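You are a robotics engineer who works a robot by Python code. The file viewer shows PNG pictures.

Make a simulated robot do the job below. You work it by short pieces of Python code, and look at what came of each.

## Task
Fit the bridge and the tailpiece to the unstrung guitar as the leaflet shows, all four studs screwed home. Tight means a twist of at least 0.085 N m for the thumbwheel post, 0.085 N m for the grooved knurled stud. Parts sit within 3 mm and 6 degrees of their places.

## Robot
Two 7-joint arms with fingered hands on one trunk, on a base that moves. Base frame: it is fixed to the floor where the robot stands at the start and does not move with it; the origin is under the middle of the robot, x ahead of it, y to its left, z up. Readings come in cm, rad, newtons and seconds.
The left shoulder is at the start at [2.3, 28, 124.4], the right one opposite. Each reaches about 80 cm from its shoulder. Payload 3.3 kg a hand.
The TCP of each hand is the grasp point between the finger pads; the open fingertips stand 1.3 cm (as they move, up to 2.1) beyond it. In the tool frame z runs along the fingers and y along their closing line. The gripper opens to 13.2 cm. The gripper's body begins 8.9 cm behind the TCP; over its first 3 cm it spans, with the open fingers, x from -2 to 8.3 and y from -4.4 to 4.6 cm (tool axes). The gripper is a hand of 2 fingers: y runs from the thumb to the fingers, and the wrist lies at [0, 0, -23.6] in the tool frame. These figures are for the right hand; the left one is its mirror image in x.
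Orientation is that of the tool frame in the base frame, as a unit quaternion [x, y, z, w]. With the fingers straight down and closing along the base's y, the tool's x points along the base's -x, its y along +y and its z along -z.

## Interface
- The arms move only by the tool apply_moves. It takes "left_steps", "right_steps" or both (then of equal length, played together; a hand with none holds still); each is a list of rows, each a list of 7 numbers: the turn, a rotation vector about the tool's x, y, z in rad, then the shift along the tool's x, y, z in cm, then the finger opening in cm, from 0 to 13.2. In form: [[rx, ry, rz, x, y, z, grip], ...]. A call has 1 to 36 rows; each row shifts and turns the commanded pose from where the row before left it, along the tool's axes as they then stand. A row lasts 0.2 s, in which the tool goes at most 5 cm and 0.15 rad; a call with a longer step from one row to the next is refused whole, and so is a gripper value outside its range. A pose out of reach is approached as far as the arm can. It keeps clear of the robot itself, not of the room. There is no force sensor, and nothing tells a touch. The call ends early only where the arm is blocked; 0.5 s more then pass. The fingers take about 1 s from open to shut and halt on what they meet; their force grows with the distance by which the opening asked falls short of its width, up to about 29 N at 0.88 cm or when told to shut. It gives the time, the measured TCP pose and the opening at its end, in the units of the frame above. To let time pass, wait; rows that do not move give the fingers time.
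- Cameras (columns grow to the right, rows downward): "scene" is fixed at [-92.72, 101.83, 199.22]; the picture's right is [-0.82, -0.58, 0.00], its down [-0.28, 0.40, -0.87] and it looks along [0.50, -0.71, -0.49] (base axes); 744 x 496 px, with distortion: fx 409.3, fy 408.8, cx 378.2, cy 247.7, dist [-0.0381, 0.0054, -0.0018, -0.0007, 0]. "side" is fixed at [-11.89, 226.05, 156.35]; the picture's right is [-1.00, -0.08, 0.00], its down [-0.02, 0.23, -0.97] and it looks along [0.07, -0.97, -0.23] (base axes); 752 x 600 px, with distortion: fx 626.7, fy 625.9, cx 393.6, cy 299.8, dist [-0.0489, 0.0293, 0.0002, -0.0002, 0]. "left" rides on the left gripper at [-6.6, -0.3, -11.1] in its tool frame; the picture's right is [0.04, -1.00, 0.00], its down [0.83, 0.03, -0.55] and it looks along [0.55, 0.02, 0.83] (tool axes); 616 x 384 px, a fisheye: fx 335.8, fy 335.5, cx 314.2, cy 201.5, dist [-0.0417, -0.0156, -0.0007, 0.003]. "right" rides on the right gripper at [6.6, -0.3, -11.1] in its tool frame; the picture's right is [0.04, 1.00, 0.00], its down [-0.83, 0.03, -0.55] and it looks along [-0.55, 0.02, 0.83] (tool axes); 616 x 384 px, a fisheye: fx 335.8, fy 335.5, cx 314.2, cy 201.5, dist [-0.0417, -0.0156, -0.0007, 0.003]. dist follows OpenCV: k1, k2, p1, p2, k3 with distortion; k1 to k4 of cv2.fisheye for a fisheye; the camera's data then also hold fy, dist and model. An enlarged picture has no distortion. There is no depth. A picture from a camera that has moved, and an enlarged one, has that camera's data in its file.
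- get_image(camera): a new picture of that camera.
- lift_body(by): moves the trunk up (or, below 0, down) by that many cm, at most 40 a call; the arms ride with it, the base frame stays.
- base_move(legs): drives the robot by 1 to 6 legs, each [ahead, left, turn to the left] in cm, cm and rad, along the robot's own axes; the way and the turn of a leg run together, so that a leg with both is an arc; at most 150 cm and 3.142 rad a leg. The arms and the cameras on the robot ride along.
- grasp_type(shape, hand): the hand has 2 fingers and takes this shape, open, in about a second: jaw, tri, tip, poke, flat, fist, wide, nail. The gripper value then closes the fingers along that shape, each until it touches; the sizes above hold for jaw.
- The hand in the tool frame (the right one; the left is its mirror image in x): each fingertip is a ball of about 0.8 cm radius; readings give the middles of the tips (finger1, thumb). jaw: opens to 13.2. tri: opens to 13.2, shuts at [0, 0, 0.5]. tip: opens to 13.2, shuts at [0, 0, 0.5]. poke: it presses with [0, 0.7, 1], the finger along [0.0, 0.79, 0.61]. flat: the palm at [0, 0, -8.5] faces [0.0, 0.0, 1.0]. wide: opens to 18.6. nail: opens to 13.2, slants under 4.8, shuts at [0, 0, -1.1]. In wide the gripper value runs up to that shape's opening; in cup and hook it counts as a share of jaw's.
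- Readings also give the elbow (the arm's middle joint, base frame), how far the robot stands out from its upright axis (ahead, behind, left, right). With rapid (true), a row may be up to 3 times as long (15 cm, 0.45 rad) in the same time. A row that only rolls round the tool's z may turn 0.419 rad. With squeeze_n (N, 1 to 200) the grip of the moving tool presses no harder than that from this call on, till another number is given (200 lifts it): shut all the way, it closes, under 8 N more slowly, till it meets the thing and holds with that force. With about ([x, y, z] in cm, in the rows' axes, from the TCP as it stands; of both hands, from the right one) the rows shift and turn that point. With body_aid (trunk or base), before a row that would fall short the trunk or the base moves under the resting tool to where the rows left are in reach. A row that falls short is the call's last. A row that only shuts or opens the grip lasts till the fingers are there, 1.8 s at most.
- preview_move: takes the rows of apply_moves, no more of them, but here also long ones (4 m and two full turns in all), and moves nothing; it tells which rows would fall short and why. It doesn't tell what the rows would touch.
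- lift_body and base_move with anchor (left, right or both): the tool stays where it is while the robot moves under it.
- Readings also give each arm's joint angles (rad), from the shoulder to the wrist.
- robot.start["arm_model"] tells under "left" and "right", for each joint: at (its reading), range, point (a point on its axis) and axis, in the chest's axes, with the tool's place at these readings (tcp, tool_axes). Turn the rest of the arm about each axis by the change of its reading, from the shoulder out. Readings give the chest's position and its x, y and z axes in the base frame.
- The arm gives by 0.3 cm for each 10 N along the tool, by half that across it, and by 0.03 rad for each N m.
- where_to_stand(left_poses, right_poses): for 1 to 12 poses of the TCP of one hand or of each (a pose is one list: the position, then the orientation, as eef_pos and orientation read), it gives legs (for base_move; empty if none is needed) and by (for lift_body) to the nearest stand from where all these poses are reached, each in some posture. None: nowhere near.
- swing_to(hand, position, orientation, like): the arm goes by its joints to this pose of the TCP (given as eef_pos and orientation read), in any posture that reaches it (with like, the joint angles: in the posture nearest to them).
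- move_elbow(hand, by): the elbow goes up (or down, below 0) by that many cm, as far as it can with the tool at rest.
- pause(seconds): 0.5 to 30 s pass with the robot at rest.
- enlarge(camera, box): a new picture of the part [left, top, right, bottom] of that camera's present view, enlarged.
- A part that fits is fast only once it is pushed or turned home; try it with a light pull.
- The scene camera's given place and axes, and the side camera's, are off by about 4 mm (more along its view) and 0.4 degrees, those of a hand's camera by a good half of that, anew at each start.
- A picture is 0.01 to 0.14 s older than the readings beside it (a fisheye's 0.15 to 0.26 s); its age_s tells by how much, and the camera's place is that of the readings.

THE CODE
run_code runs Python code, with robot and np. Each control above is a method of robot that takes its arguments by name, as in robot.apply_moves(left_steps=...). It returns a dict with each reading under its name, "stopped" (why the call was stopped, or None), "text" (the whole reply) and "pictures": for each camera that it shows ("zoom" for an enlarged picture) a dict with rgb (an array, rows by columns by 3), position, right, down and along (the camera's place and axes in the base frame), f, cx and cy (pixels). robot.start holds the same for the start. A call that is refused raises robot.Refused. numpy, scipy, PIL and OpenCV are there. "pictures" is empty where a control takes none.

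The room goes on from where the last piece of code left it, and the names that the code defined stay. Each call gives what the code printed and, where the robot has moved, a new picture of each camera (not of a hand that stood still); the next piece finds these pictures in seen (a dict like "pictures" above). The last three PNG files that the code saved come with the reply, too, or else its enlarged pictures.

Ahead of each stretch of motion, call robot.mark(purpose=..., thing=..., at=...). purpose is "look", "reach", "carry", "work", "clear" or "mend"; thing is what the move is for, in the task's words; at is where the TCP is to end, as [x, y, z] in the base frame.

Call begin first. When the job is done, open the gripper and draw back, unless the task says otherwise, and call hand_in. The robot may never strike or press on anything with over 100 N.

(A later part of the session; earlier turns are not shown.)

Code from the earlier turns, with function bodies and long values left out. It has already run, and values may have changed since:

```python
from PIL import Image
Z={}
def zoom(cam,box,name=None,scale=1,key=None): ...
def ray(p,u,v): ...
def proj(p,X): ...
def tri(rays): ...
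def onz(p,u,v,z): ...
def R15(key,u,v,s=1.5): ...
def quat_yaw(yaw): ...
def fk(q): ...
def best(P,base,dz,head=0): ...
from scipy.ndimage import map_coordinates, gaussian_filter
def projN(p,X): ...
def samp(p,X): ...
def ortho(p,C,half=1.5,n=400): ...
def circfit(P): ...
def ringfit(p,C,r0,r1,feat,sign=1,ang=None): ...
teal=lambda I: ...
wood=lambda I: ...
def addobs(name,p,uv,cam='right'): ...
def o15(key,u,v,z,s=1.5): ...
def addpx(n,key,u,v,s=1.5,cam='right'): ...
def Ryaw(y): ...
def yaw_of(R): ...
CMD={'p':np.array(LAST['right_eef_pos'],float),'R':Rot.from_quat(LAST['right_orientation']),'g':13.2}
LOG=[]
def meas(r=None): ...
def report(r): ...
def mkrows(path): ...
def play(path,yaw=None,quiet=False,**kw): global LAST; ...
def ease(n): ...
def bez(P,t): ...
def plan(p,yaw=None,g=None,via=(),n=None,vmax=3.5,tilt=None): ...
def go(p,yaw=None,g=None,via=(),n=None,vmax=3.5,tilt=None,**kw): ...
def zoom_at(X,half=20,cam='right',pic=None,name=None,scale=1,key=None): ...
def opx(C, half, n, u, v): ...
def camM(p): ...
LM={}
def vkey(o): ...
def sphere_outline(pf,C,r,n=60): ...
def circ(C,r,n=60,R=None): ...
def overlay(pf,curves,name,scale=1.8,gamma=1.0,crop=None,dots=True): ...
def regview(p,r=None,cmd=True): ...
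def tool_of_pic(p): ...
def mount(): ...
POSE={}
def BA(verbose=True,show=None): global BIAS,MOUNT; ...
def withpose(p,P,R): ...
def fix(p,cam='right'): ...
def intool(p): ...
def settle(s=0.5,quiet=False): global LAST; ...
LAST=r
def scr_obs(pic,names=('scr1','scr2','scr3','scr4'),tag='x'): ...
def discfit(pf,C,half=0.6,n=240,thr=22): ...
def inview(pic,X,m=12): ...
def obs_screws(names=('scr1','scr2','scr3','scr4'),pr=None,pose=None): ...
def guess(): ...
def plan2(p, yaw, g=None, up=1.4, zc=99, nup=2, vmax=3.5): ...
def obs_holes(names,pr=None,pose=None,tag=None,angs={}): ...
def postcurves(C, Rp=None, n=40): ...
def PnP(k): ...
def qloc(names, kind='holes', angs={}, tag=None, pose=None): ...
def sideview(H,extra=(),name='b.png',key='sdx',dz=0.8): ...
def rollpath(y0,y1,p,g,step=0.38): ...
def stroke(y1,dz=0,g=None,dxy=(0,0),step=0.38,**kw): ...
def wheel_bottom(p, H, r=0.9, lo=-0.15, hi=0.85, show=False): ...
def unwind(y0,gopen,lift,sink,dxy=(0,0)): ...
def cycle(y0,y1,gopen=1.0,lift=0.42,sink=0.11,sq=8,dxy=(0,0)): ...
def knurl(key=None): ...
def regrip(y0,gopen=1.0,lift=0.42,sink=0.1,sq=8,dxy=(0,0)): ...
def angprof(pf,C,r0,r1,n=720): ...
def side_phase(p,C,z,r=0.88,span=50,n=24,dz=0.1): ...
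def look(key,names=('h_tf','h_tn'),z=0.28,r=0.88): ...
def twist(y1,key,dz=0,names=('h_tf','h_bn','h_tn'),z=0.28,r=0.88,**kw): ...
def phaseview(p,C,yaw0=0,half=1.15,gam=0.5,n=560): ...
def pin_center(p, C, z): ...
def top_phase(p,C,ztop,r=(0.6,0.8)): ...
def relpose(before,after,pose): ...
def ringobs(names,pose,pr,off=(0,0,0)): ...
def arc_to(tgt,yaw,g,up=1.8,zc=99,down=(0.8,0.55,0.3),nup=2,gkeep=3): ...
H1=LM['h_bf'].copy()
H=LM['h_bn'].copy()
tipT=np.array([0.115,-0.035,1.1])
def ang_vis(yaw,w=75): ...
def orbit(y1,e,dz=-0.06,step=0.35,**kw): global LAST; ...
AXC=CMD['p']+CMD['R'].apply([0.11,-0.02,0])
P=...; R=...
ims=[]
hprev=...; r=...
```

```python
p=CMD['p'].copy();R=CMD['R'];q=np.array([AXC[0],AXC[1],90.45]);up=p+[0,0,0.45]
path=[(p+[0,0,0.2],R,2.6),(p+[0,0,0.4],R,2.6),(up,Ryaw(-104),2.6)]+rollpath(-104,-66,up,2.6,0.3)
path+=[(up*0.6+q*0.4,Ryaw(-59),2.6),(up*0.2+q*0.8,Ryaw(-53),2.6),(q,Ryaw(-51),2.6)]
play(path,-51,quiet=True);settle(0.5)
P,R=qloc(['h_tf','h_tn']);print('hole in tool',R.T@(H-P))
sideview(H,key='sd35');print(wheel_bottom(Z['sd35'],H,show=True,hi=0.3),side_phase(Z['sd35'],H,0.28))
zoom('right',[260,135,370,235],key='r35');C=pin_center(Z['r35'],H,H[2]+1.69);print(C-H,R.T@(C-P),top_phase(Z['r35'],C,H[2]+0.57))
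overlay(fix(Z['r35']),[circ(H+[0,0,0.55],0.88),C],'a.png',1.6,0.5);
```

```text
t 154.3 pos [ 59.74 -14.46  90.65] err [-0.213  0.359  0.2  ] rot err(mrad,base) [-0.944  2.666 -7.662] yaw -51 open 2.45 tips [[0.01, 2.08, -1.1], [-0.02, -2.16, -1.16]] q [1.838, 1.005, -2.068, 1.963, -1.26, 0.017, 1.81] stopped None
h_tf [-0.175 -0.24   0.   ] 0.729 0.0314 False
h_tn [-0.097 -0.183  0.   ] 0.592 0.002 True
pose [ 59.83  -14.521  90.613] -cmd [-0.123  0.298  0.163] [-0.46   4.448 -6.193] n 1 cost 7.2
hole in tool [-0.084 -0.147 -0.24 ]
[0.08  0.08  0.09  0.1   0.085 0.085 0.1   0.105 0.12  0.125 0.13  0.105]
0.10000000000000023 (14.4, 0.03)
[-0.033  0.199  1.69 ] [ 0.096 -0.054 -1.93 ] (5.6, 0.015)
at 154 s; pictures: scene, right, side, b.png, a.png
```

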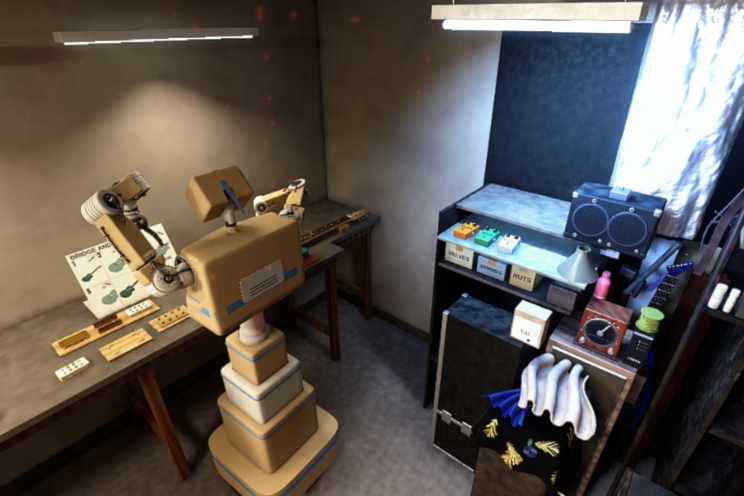

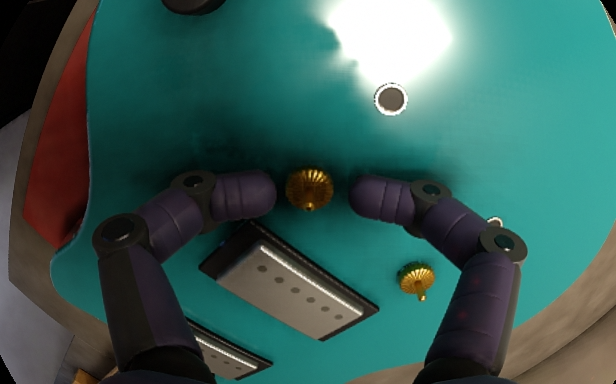

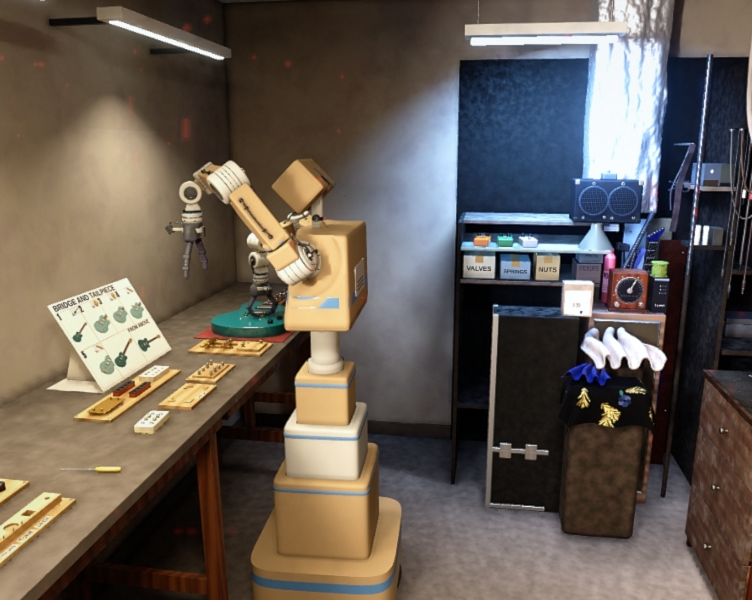

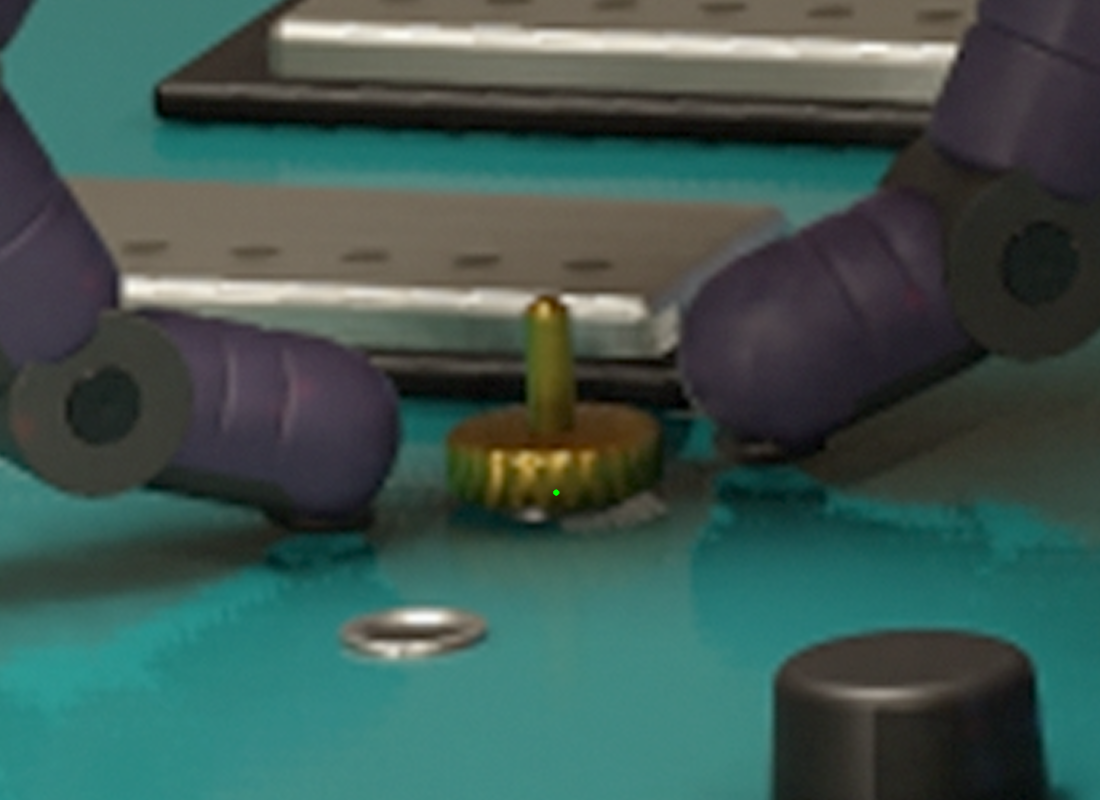

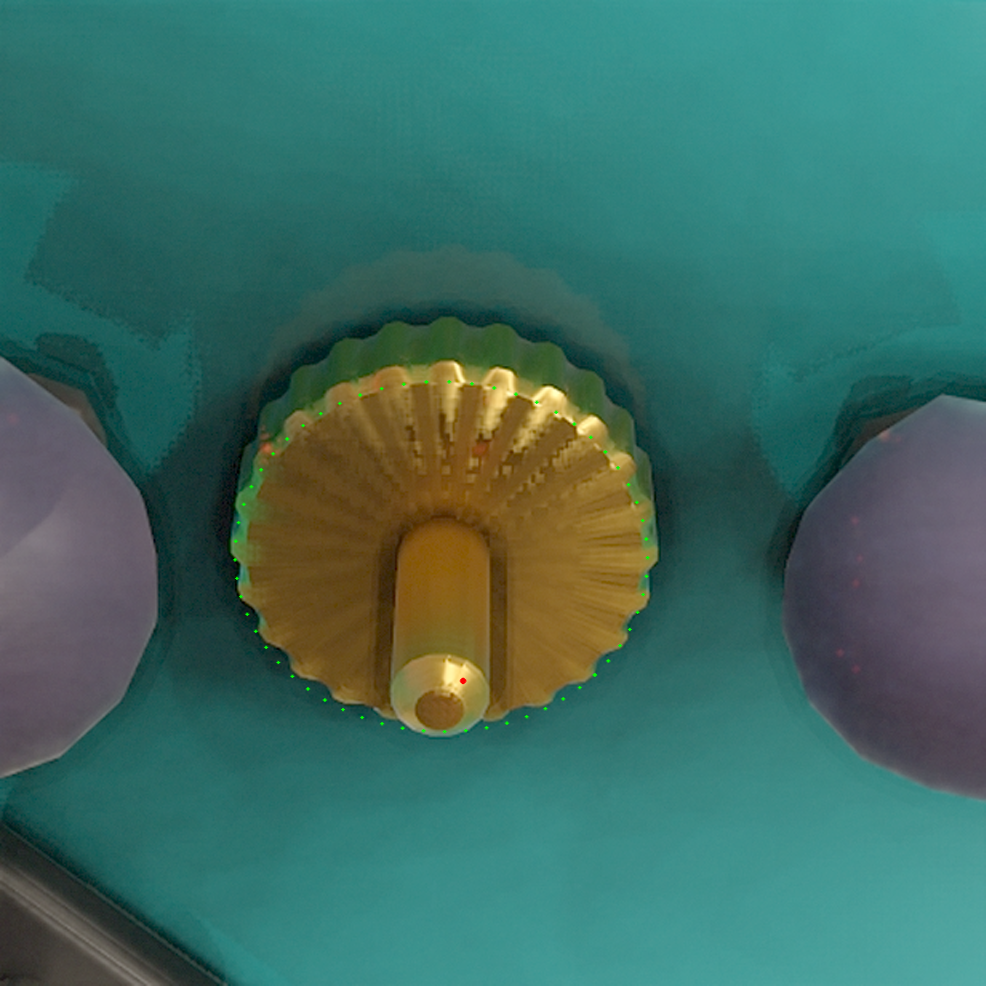

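```python
def pin_axis(p,C,ztop):
    pf=fix(p);d=pf['position']-C;d[2]=0;d/=np.linalg.norm(d);s=np.array([-d[1],d[0],0])
    a=np.arange(-0.45,0.4501,0.005);zz=np.linspace(ztop+0.15,ztop+0.95,20)
    X=np.array([C[0],C[1],0])+a[None,:,None]*s+zz[:,None,None]*np.array([0,0,1.])
    I=np.log(samp(pf,X)+12).mean(0);g=np.linalg.norm(gaussian_filter(I,(1.5,0),order=(1,0),mode='nearest'),axis=1)
    best=max(((g[i]*g[i+w],(a[i]+a[i+w])/2) for w in range(74,84) for i in range(len(a)-w)))
    return C+s*best[1],best[1]
def phase(key,H):
    C,o=pin_axis(Z[key],H.copy(),H[2]+0.55);return round(o,3),top_phase(Z[key],C,H[2]+0.57)
for k,hh in [('r20',H1),('rsd21',None),('rsd22',None),('rsd23',H1),('rsd24',H1),('rsd25',H1),('rsd26',H1),('r27',H1),('r35',H)]:
    if hh is not None: print(k,phase(k,hh))
c=CMD['p']+CMD['R'].apply([-0.01,-0.08,0.08]);Rr=CMD['R']
play([(c,Rr,2.6),(c,Rr,0.0)],quiet=True,squeeze_n=20);settle(0.5)
im1=look('sd36',('h_tn',));zoom('right',[260,135,370,235],key='rsd36');print(phase('rsd36',H))
o1=twist(-51-12,'sd37',dz=-0.04,names=('h_tf','h_tn'));print(phase('rsd37',H))
Image.fromarray(np.vstack([im1[200:620],o1[0]])).save('b.png')
Image.fromarray(np.hstack([(255*(Z['rsd36']['rgb']/255)**0.55).astype(np.uint8),o1[1]])).save('a.png')
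```

```text
r20 (np.float64(-0.002), (4.5, 0.076))
rsd23 (np.float64(0.008), (2.5, 0.114))
rsd24 (np.float64(-0.017), (14.7, 0.107))
rsd25 (np.float64(0.0), (10.9, 0.097))
rsd26 (np.float64(0.008), (10.7, 0.091))
r27 (np.float64(0.003), (10.9, 0.066))
r35 (np.float64(-0.01), (9.9, 0.107))
t 156.2 pos [ 59.82 -14.63  90.63] err [-0.077  0.247  0.26 ] rot err(mrad,base) [-0.944  2.666 -7.662] yaw -51 open 1.16 tips [[0.02, 1.27, -1.23], [-0.07, -1.56, -1.15]] q [1.838, 1.009, -2.068, 1.962, -1.26, 0.017, 1.805] stopped None
h_tn [-0.147 -0.134  0.   ] 0.59 0.0036 True
pose [ 59.797 -14.63   90.596] -cmd [-0.1    0.247  0.226] [-1.005  4.207 -7.196] n 1 cost 4.5
sd36 yaw -51 knurl phase (13.6, 0.05) hole in tool [-0.02  -0.053 -0.257]
(np.float64(-0.002), (9.9, 0.108))
t 157.5 pos [ 59.81 -14.65  90.63] err [-0.087  0.227  0.3  ] rot err(mrad,base) [ 2.751  0.66  -5.98 ] yaw -63 open 1.17 tips [[0.01, 1.41, -1.06], [-0.07, -1.56, -1.15]] q [1.82, 1.019, -2.044, 1.963, -1.272, 0.01, 2.007] stopped None
h_tf [-0.296 -0.044  0.   ] 0.593 0.0027 True
h_tn [-0.135 -0.104  0.   ] 0.587 0.0015 True
pose [ 59.784 -14.642  90.637] -cmd [-0.113  0.235  0.307] [ 1.936  1.551 -5.433] n 2 cost 5.4
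sd37 yaw -63 knurl phase (4.2, 0.012) hole in tool [-0.025 -0.03  -0.216]
(np.float64(0.005), (13.6, 0.138))
at 157 s; pictures: scene, right, side, b.png, a.png
```

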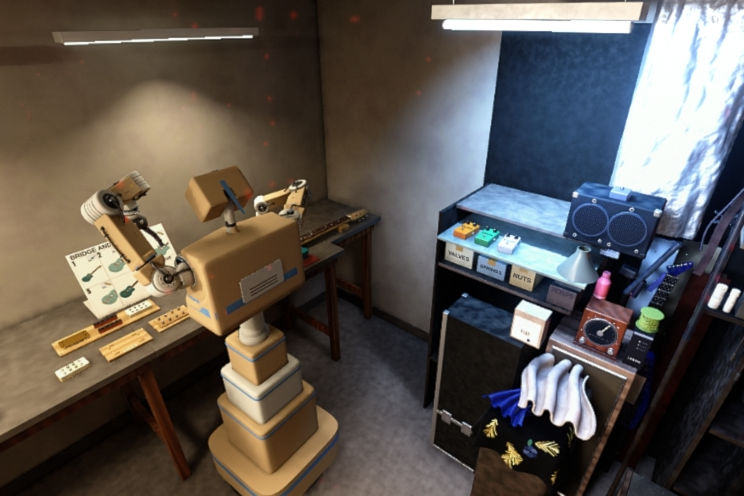

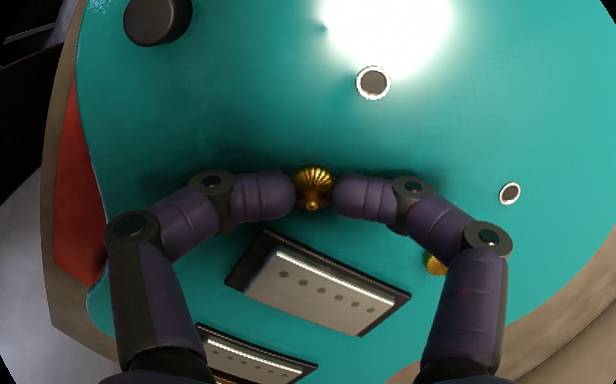

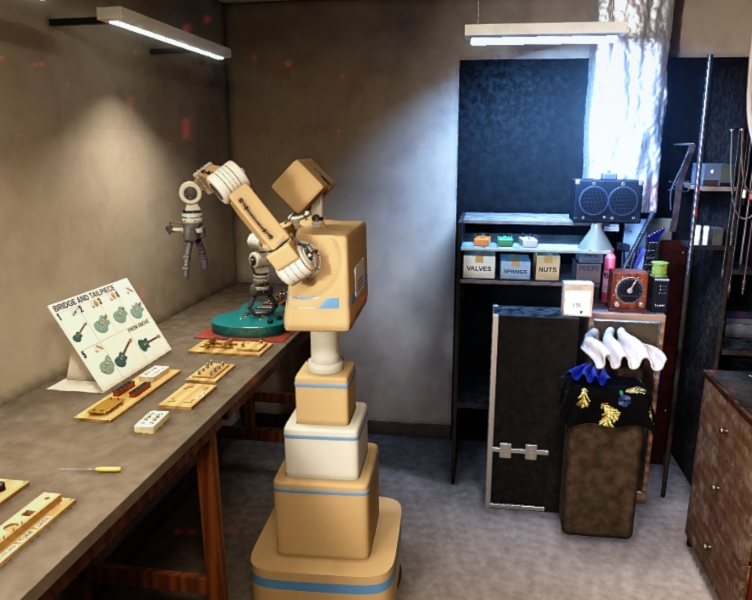

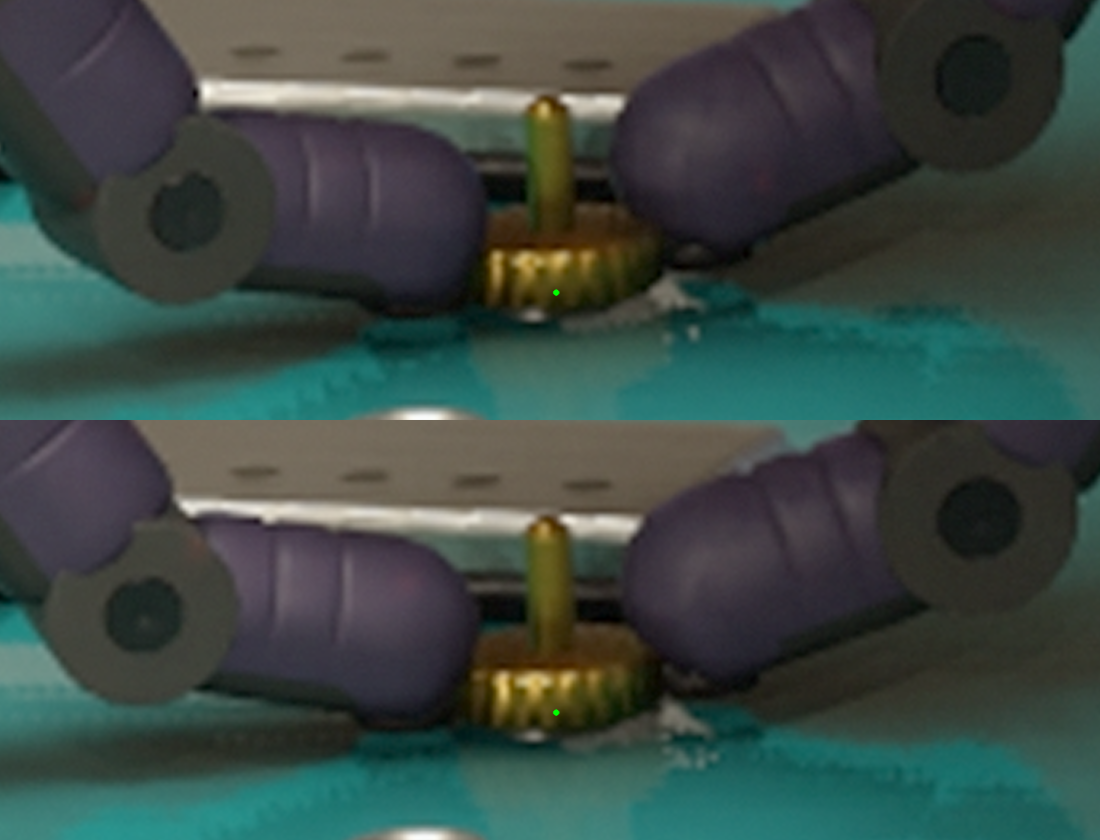

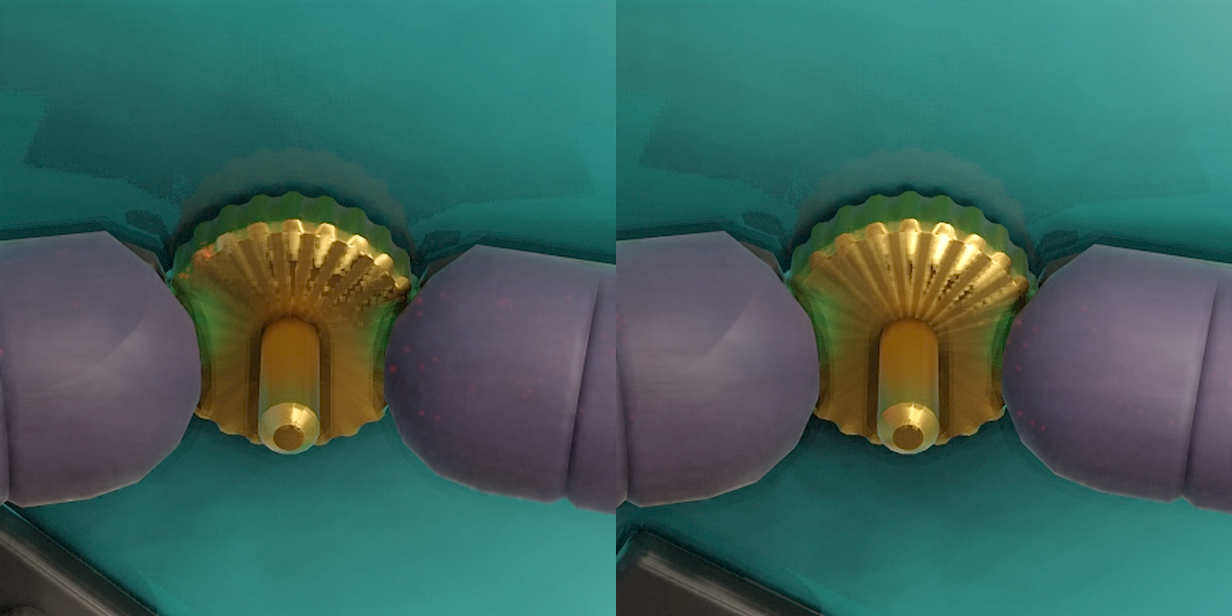

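```python
prev=13.6;ims=[]
for i in range(4):
    o=twist(CMD['yaw']-12,'sd38_%d'%i,dz=-0.06 if i<2 else 0,names=('h_tf','h_tn'),squeeze_n=29);ph=phase('rsd38_%d'%i,H);d=(prev-ph[1][0]+1.5)%15-1.5;prev=ph[1][0]
    print('PHASE',ph,'turned',round(d,1));ims.append(o[1][100:520])
    if d<2: break
Image.fromarray(o[0]).save('b.png');Image.fromarray(np.hstack([i[:,100:520] for i in ims])).save('a.png')
```

```text
t 158.8 pos [ 59.81 -14.67  90.63] err [-0.087  0.207  0.36 ] rot err(mrad,base) [-4.393  0.849 -6.42 ] yaw -75 open 1.14 tips [[0.01, 1.41, -1.06], [-0.07, -1.56, -1.15]] q [1.805, 1.019, -2.019, 1.965, -1.29, 0.0, 2.218] stopped None
h_tf [-0.295 -0.024  0.   ] 0.591 0.0026 True
h_tn [-0.106 -0.08   0.   ] 0.584 0.0018 True
pose [ 59.783 -14.652  90.626] -cmd [-0.114  0.225  0.356] [-4.181  1.067 -4.73 ] n 2 cost 7.3
sd38_0 yaw -75 knurl phase (12.6, 0.028) hole in tool [-0.022 -0.021 -0.227]
PHASE (np.float64(0.003), (2.1, 0.139)) turned 11.5
t 160.0 pos [ 59.94 -14.7   90.64] err [0.043 0.177 0.43 ] rot err(mrad,base) [-1.377 -1.451 -4.279] yaw -87 open 1.14 tips [[0.01, 1.41, -1.06], [-0.07, -1.56, -1.15]] q [1.829, 1.019, -2.044, 1.972, -1.278, 0.012, 2.429] stopped None
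h_tf [-0.351 -0.068  0.   ] 0.582 0.0028 True
h_tn [-0.061 -0.116  0.   ] 0.579 0.0011 True
pose [ 59.783 -14.589  90.651] -cmd [-0.114  0.288  0.441] [ 0.025 -1.403 -2.502] n 2 cost 13.0
sd38_1 yaw -87 knurl phase (4.6, 0.002) hole in tool [-0.088 -0.018 -0.202]
PHASE (np.float64(-0.007), (14.5, 0.139)) turned 2.6
t 161.4 pos [ 59.95 -14.68  90.66] err [0.053 0.197 0.45 ] rot err(mrad,base) [ 0.444  5.638 -1.453] yaw -99 open 1.16 tips [[0.01, 1.41, -1.06], [-0.01, -1.51, -1.32]] q [1.812, 1.018, -2.018, 1.96, -1.293, 0.016, 2.63] stopped None
h_tf [-0.288 -0.118  0.   ] 0.585 0.0028 True
h_tn [-0.007 -0.123  0.   ] 0.583 0.0043 True
pose [ 59.792 -14.574  90.668] -cmd [-0.105  0.303  0.458] [1.308 4.422 0.718] n 2 cost 15.4
sd38_2 yaw -99 knurl phase (2.2, 0.011) hole in tool [-0.107 -0.007 -0.185]
PHASE (np.float64(-0.007), (14.4, 0.145)) turned 0.1
at 161 s; pictures: scene, right, side, b.png, a.png
```

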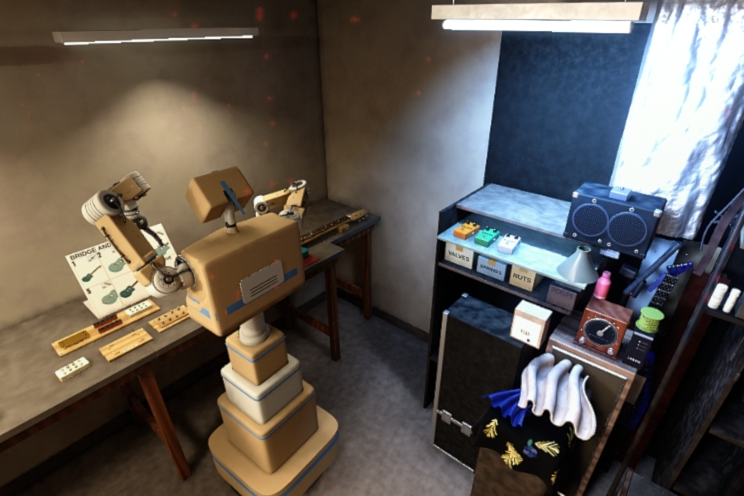

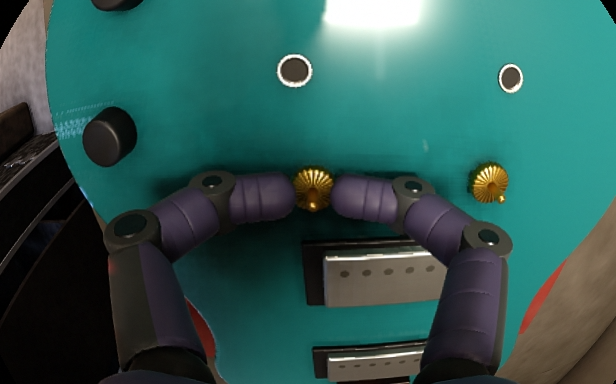

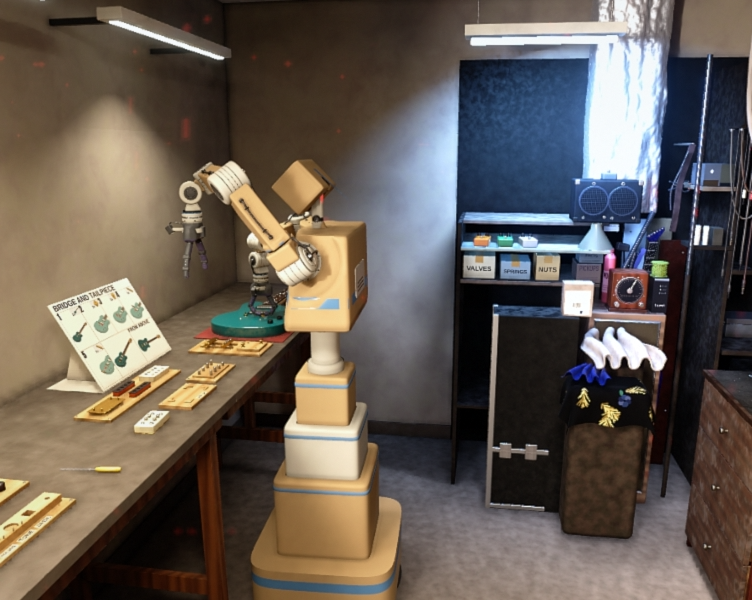

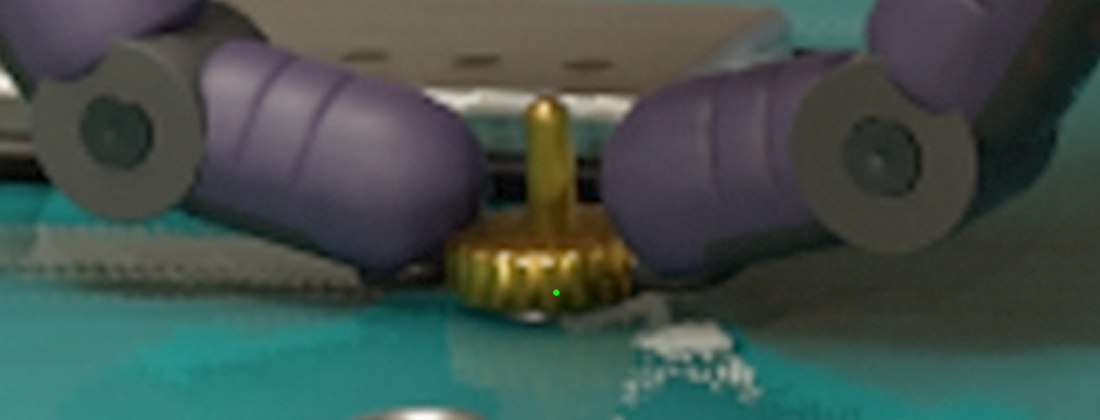

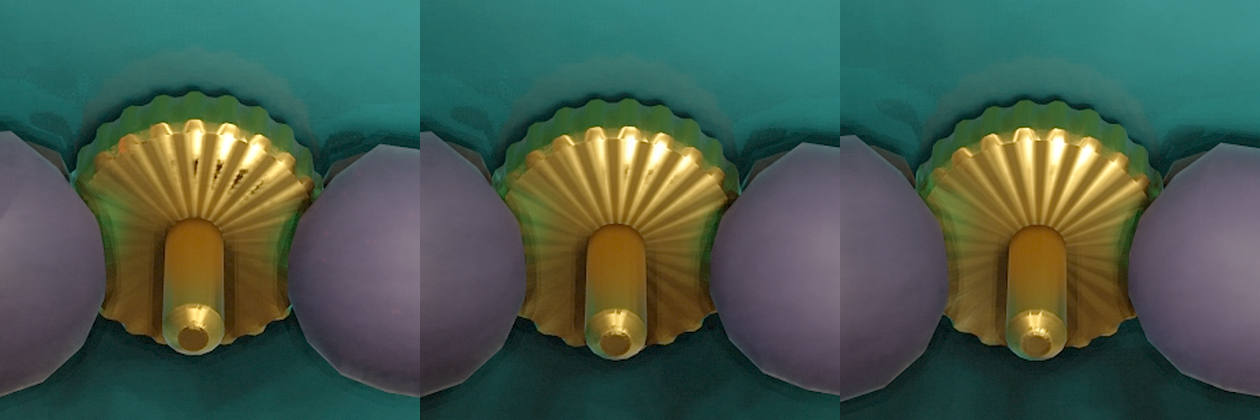

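```python
pr=robot.get_image(camera='right')['pictures']['right'];pose=POSE[vkey((None,'right',pr))]
dp=LM['pp3']-LM['pp2'];LM['pp4']=LM['pp3']+dp;LM['pp5']=LM['pp3']+2*dp
NM=['h_tf','h_tn','pp2','pp3','pp4','pp5']
before=ringobs(NM,pose,pr);print({k:v-LM[k] for k,v in before.items()})
robot.mark(purpose="clear",thing="thumbwheel post",at=[59.8,-14.7,95])
play([(CMD['p'],CMD['R'],2.5)],quiet=True);settle(0.5)
pr2=robot.get_image(camera='right')['pictures']['right']
a0=ringobs(['h_tn'],pose,pr2);off=a0['h_tn']-before['h_tn'];print(off)
after=ringobs(NM,pose,pr2,off);relpose(before,after,pose)
P,R=qloc(['h_tf','h_tn']);zoom('right',[260,135,370,235],key='r39');print(phase('r39',H))
zoom_at((H+H1)/2,20,'side',name='b.png',scale=1.6,key='sd39');print(wheel_bottom(Z['sd39'],H,hi=0.3,show=True),wheel_bottom(Z['sd39'],H1,hi=0.3,show=True))
```

```text
{'h_tf': array([-0.006, -0.002,  0.   ]), 'h_tn': array([ 0.012, -0.008,  0.   ]), 'pp2': array([ 0.025, -0.068,  0.   ]), 'pp3': array([ 0.03, -0.08,  0.  ]), 'pp4': array([ 0.032, -0.065,  0.   ]), 'pp5': array([ 0.035, -0.066,  0.   ])}
t 163.0 pos [ 59.8  -14.69  90.44] err [-0.097  0.187  0.23 ] rot err(mrad,base) [ 0.444  5.641 -8.615] yaw -99 open 2.77 tips [[0.06, 2.19, -1.1], [0.02, -2.07, -1.24]] q [1.808, 1.019, -2.021, 1.96, -1.29, 0.01, 2.635] stopped None
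[0.006 0.112 0.   ]
bad pp2 [-0.078  0.179  0.   ] 0.2681055170504029 0.05162770448500126
bad pp3 [-0.052  0.063  0.   ] 0.2236102500012449 0.05351160728523499
bad pp4 [-0.12   0.129  0.   ] 0.25898085502986246 0.056727531582598856
bad pp5 [-0.003  0.132  0.   ] 0.2318776323772413 0.06064753874866441
shift [-0.061 -0.156 -0.244] rot mrad [-0.     0.    -7.373] sd [5.    5.    1.066] cost 0.0 ['h_tf', 'h_tn']
h_tf [-0.102  0.037  0.   ] 0.599 0.0025 True
h_tn [-0.001 -0.022  0.   ] 0.596 0.0027 True
pose [ 59.721 -14.721  90.456] -cmd [-0.176  0.156  0.246] [-0.93   4.141 -7.086] n 2 cost 4.8
(np.float64(0.003), (14.5, 0.167))
[0.075 0.085 0.065 0.075 0.08  0.07  0.095 0.095 0.095 0.1   0.09  0.09 ]
[0.11  0.1   0.105 0.095 0.09  0.09  0.045 0.05  0.06  0.075 0.065 0.055]
0.08750000000000022 0.08250000000000021
at 163 s; pictures: scene, right, side, b.png
```

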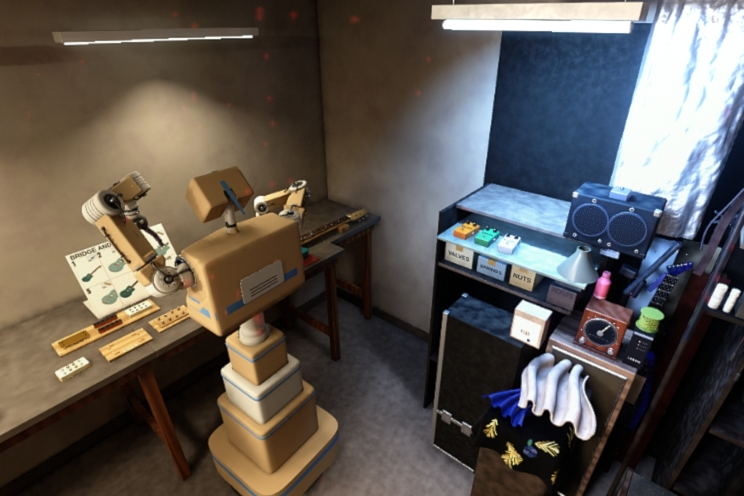

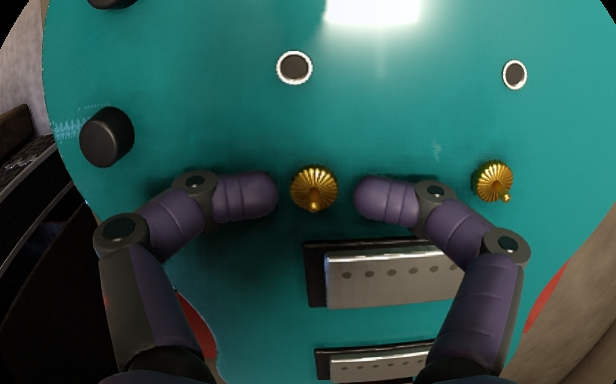

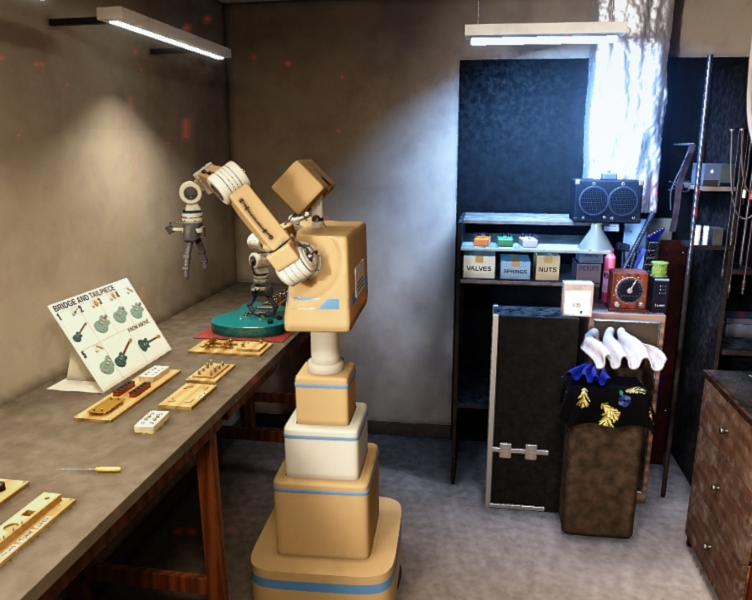

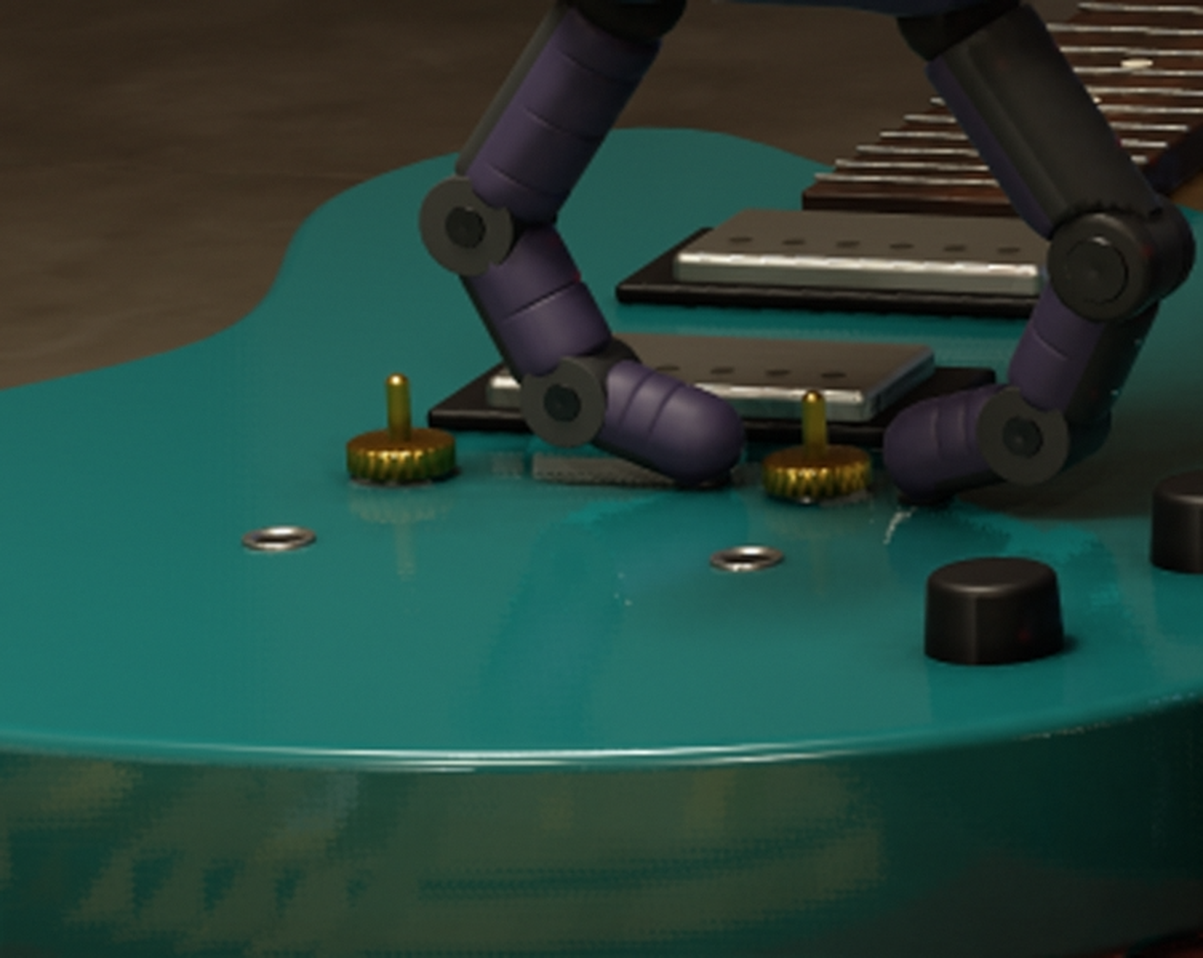

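```python
H2=H.copy();S=LM['studA_top'];print(S)
p=CMD['p'].copy()
play([(p+[0,0,0.9],CMD['R'],2.5),(p+[0,0,2.2],Ryaw(-97),2.5),(p+[0,0.4,3.8],Ryaw(-89),2.5),(p+[0,1.2,5.2],Ryaw(-81),2.5),(p+[0,2.2,6.0],Ryaw(-73),2.5)],-73,quiet=True)
robot.mark(purpose="reach",thing="grooved knurled stud",at=[58.18,16.97,89.5])
r=robot.grasp_type(shape='jaw',hand='right');LAST=r;report(r);CMD['g']=2.8
tgt=np.array([S[0]+0.14,S[1]-0.14,90.3]);hi=tgt+[0,0,1.4]
path,y=plan(hi,75,2.8,via=[CMD['p']+[0,8,2],hi+[0,0,6]])
path+=[(tgt+[0,0,0.65],path[-1][1],2.8),(tgt+[0,0,0.2],path[-1][1],2.8),(tgt,path[-1][1],2.8)]
print(len(path),np.array([x[0] for x in path])[::3])
play(path,y,quiet=True);settle(0.6)
P,R=qloc(['scr1','scr2','scr3','scr4'],'scr');print('stud in tool',R.T@(S-P))
zoom('right',[255,110,375,230],key='r40');pf=fix(Z['r40']);tips=P+np.array(LAST['right_fingertips'])@R.T
overlay(pf,[circ(S,0.76),S,sphere_outline(pf,tips[0],0.8),sphere_outline(pf,tips[1],0.88)],'a.png',1.6,0.6)
sideview(S-[0,0,0.25],extra=list(tips),key='sd40',dz=0.5);
```

```text
[58.206 17.022 89.343]
t 165.4 pos [ 59.77 -12.58  96.41] err [-0.127  0.097  0.2  ] rot err(mrad,base) [ 1.19   1.608 -5.71 ] yaw -73 open 12.5 tips [[-0.03, 7.1, 0.61], [-0.03, -7.36, 0.58]] q [2.08, 0.948, -2.145, 2.065, -1.295, 0.169, 2.321] stopped None
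24 [[ 59.892 -11.835  96.401]
 [ 59.794  -8.04   96.955]
 [ 59.547  -2.476  97.256]
 [ 59.186   4.022  97.051]
 [ 58.807  10.096  96.194]
 [ 58.514  14.47   94.722]
 [ 58.368  16.57   92.893]
 [ 58.346  16.882  90.95 ]]
t 172.0 pos [58.49 17.05 90.42] err [0.144 0.168 0.12 ] rot err(mrad,base) [-2.805  0.369 -6.389] yaw 75 open 2.61 tips [[-0.05, 2.04, 0.56], [0.06, -2.16, 0.48]] q [1.883, -0.054, -2.091, 1.815, -0.988, 0.164, 0.52] stopped None
scr1 [ 0.163 -0.171  0.   ] 0.531 False
scr3 [-0.173 -0.129  0.   ] 0.4 False
pose [58.482 17.064 90.38 ] -cmd [0.137 0.181 0.08 ] [-3.144 -0.399 -4.904] n 0 cost 6.0
stud in tool [0.11  0.257 1.038]
at 172 s; pictures: scene, right, side, a.png, b.png
```

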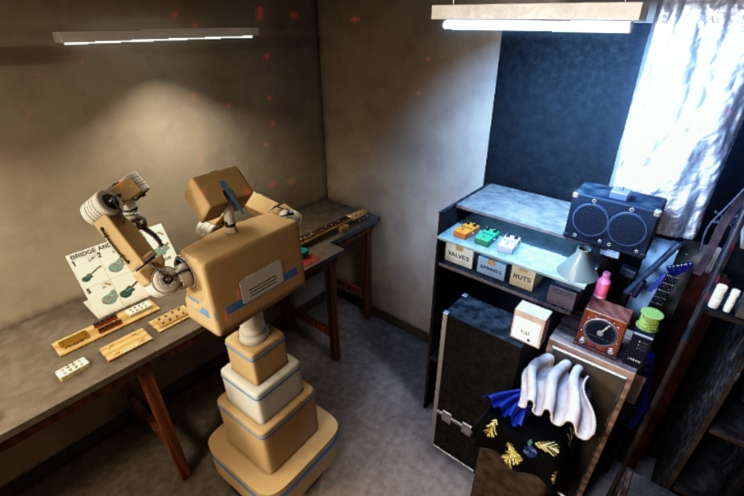

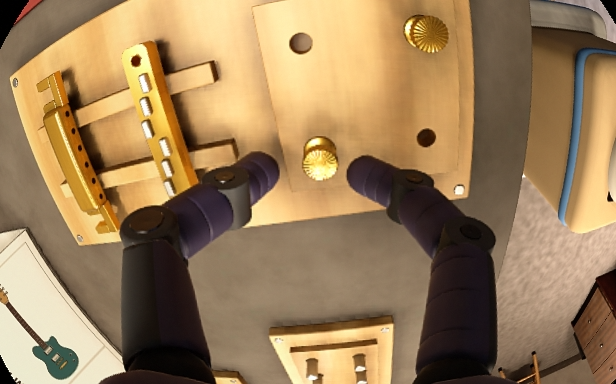

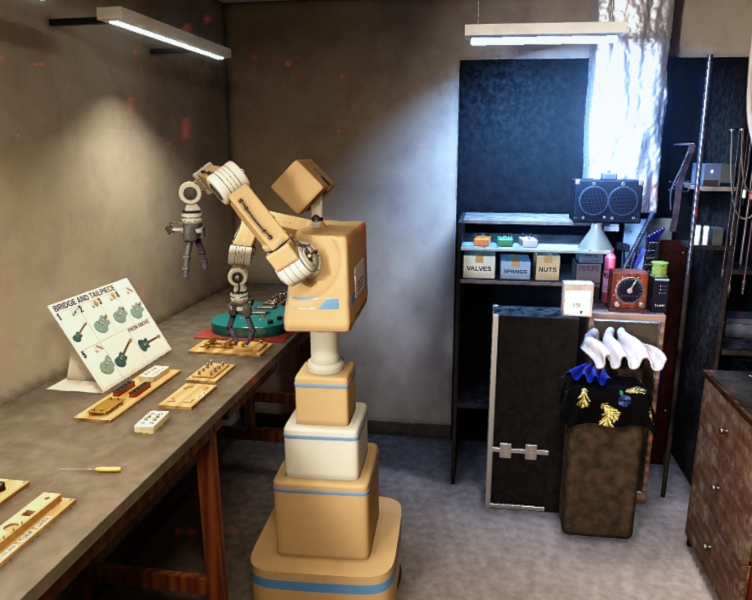

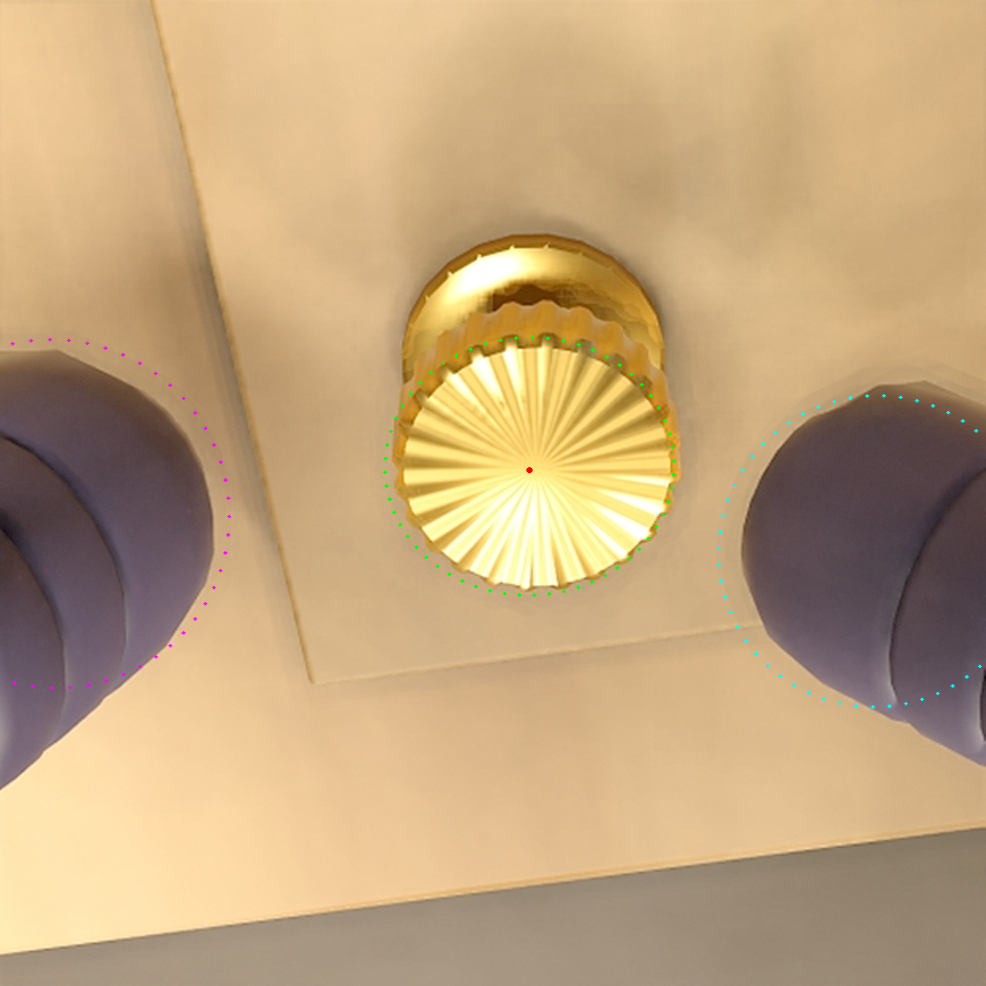

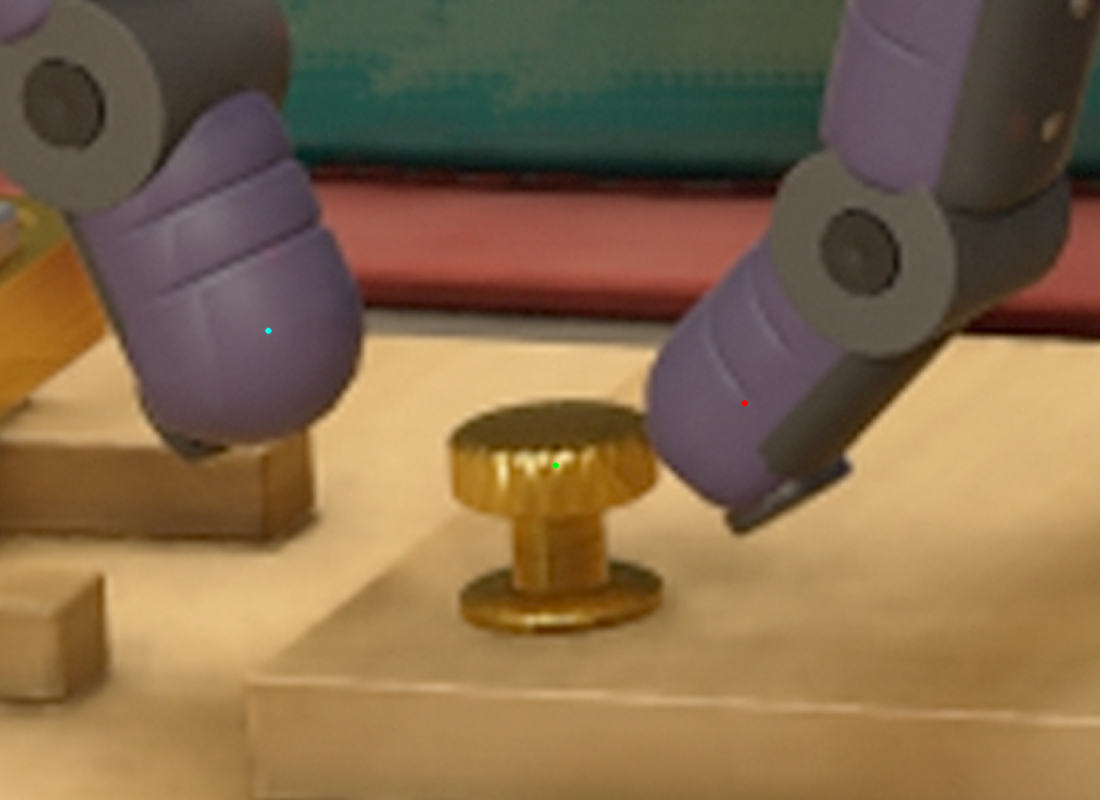

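```python
def stud_center(p,C,r0=0.6,r1=0.95):
    # centre of the fan pattern on the head's top: gradients there are tangential
    pf=fix(p);C=np.array(C,float);n=240;half=0.8
    for it in range(4):
        im=np.log(ortho(pf,C,half,n).astype(float).sum(2)+30);gy=gaussian_filter(im,1.2,order=(1,0));gx=gaussian_filter(im,1.2,order=(0,1))
        yy,xx=np.mgrid[0:n,0:n];s=2*half/(n-1);rr=np.hypot(xx-(n-1)/2,yy-(n-1)/2)*s;m=(rr<(0.45 if it<1 else 0.6))&(rr>0.1)
        g=np.c_[gx[m],gy[m]];w=np.linalg.norm(g,axis=1)+1e-9;gn=g/w[:,None];X=np.c_[xx[m],yy[m]];w=np.minimum(w,np.percentile(w,85));w0=w.copy()
        for j in range(6):
            A=(gn*w[:,None]).T@gn;c=np.linalg.solve(A,(gn*w[:,None]).T@(gn*X).sum(1));e=np.abs((gn*(X-c)).sum(1));w=w0/(1+(e/8)**2)
        C=opx(C,half,n,*c)
    return C
C=stud_center(Z['r40'],S);print(C-S,R.T@(C-P))
d=C-P;d[2]=-0.8;d[:2]*=0.85
go(CMD['p']+d,n=3,quiet=True);settle(0.5)
P,R=qloc([],'scr');zoom('right',[255,110,375,230],key='r41');C=stud_center(Z['r41'],S);print(C-S,'stud in tool',R.T@(C-P))
pf=fix(Z['r41']);overlay(pf,[circ(C,0.76),C],'a.png',1.6,0.6)
tips=P+np.array(LAST['right_fingertips'])@R.T
sideview(S-[0,0,0.25],extra=list(tips),key='sd41',dz=0.5);
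```

```text
[-0.038  0.007  0.   ] [0.113 0.296 1.038]
t 173.3 pos [58.15 17.08 89.51] err [0.072 0.227 0.01 ] rot err(mrad,base) [-4.021  1.955 -4.799] yaw 75 open 2.61 tips [[-0.05, 2.04, 0.56], [0.06, -2.16, 0.48]] q [1.862, -0.059, -2.1, 1.822, -0.983, 0.14, 0.529] stopped None
pose [58.079 17.108 89.564] -cmd [0.    0.255 0.064] [-2.775  0.08  -5.215] n 0 cost 4.9
[-0.039  0.054  0.   ] stud in tool [ 0.007 -0.093  0.222]
at 173 s; pictures: scene, right, side, a.png, b.png
```

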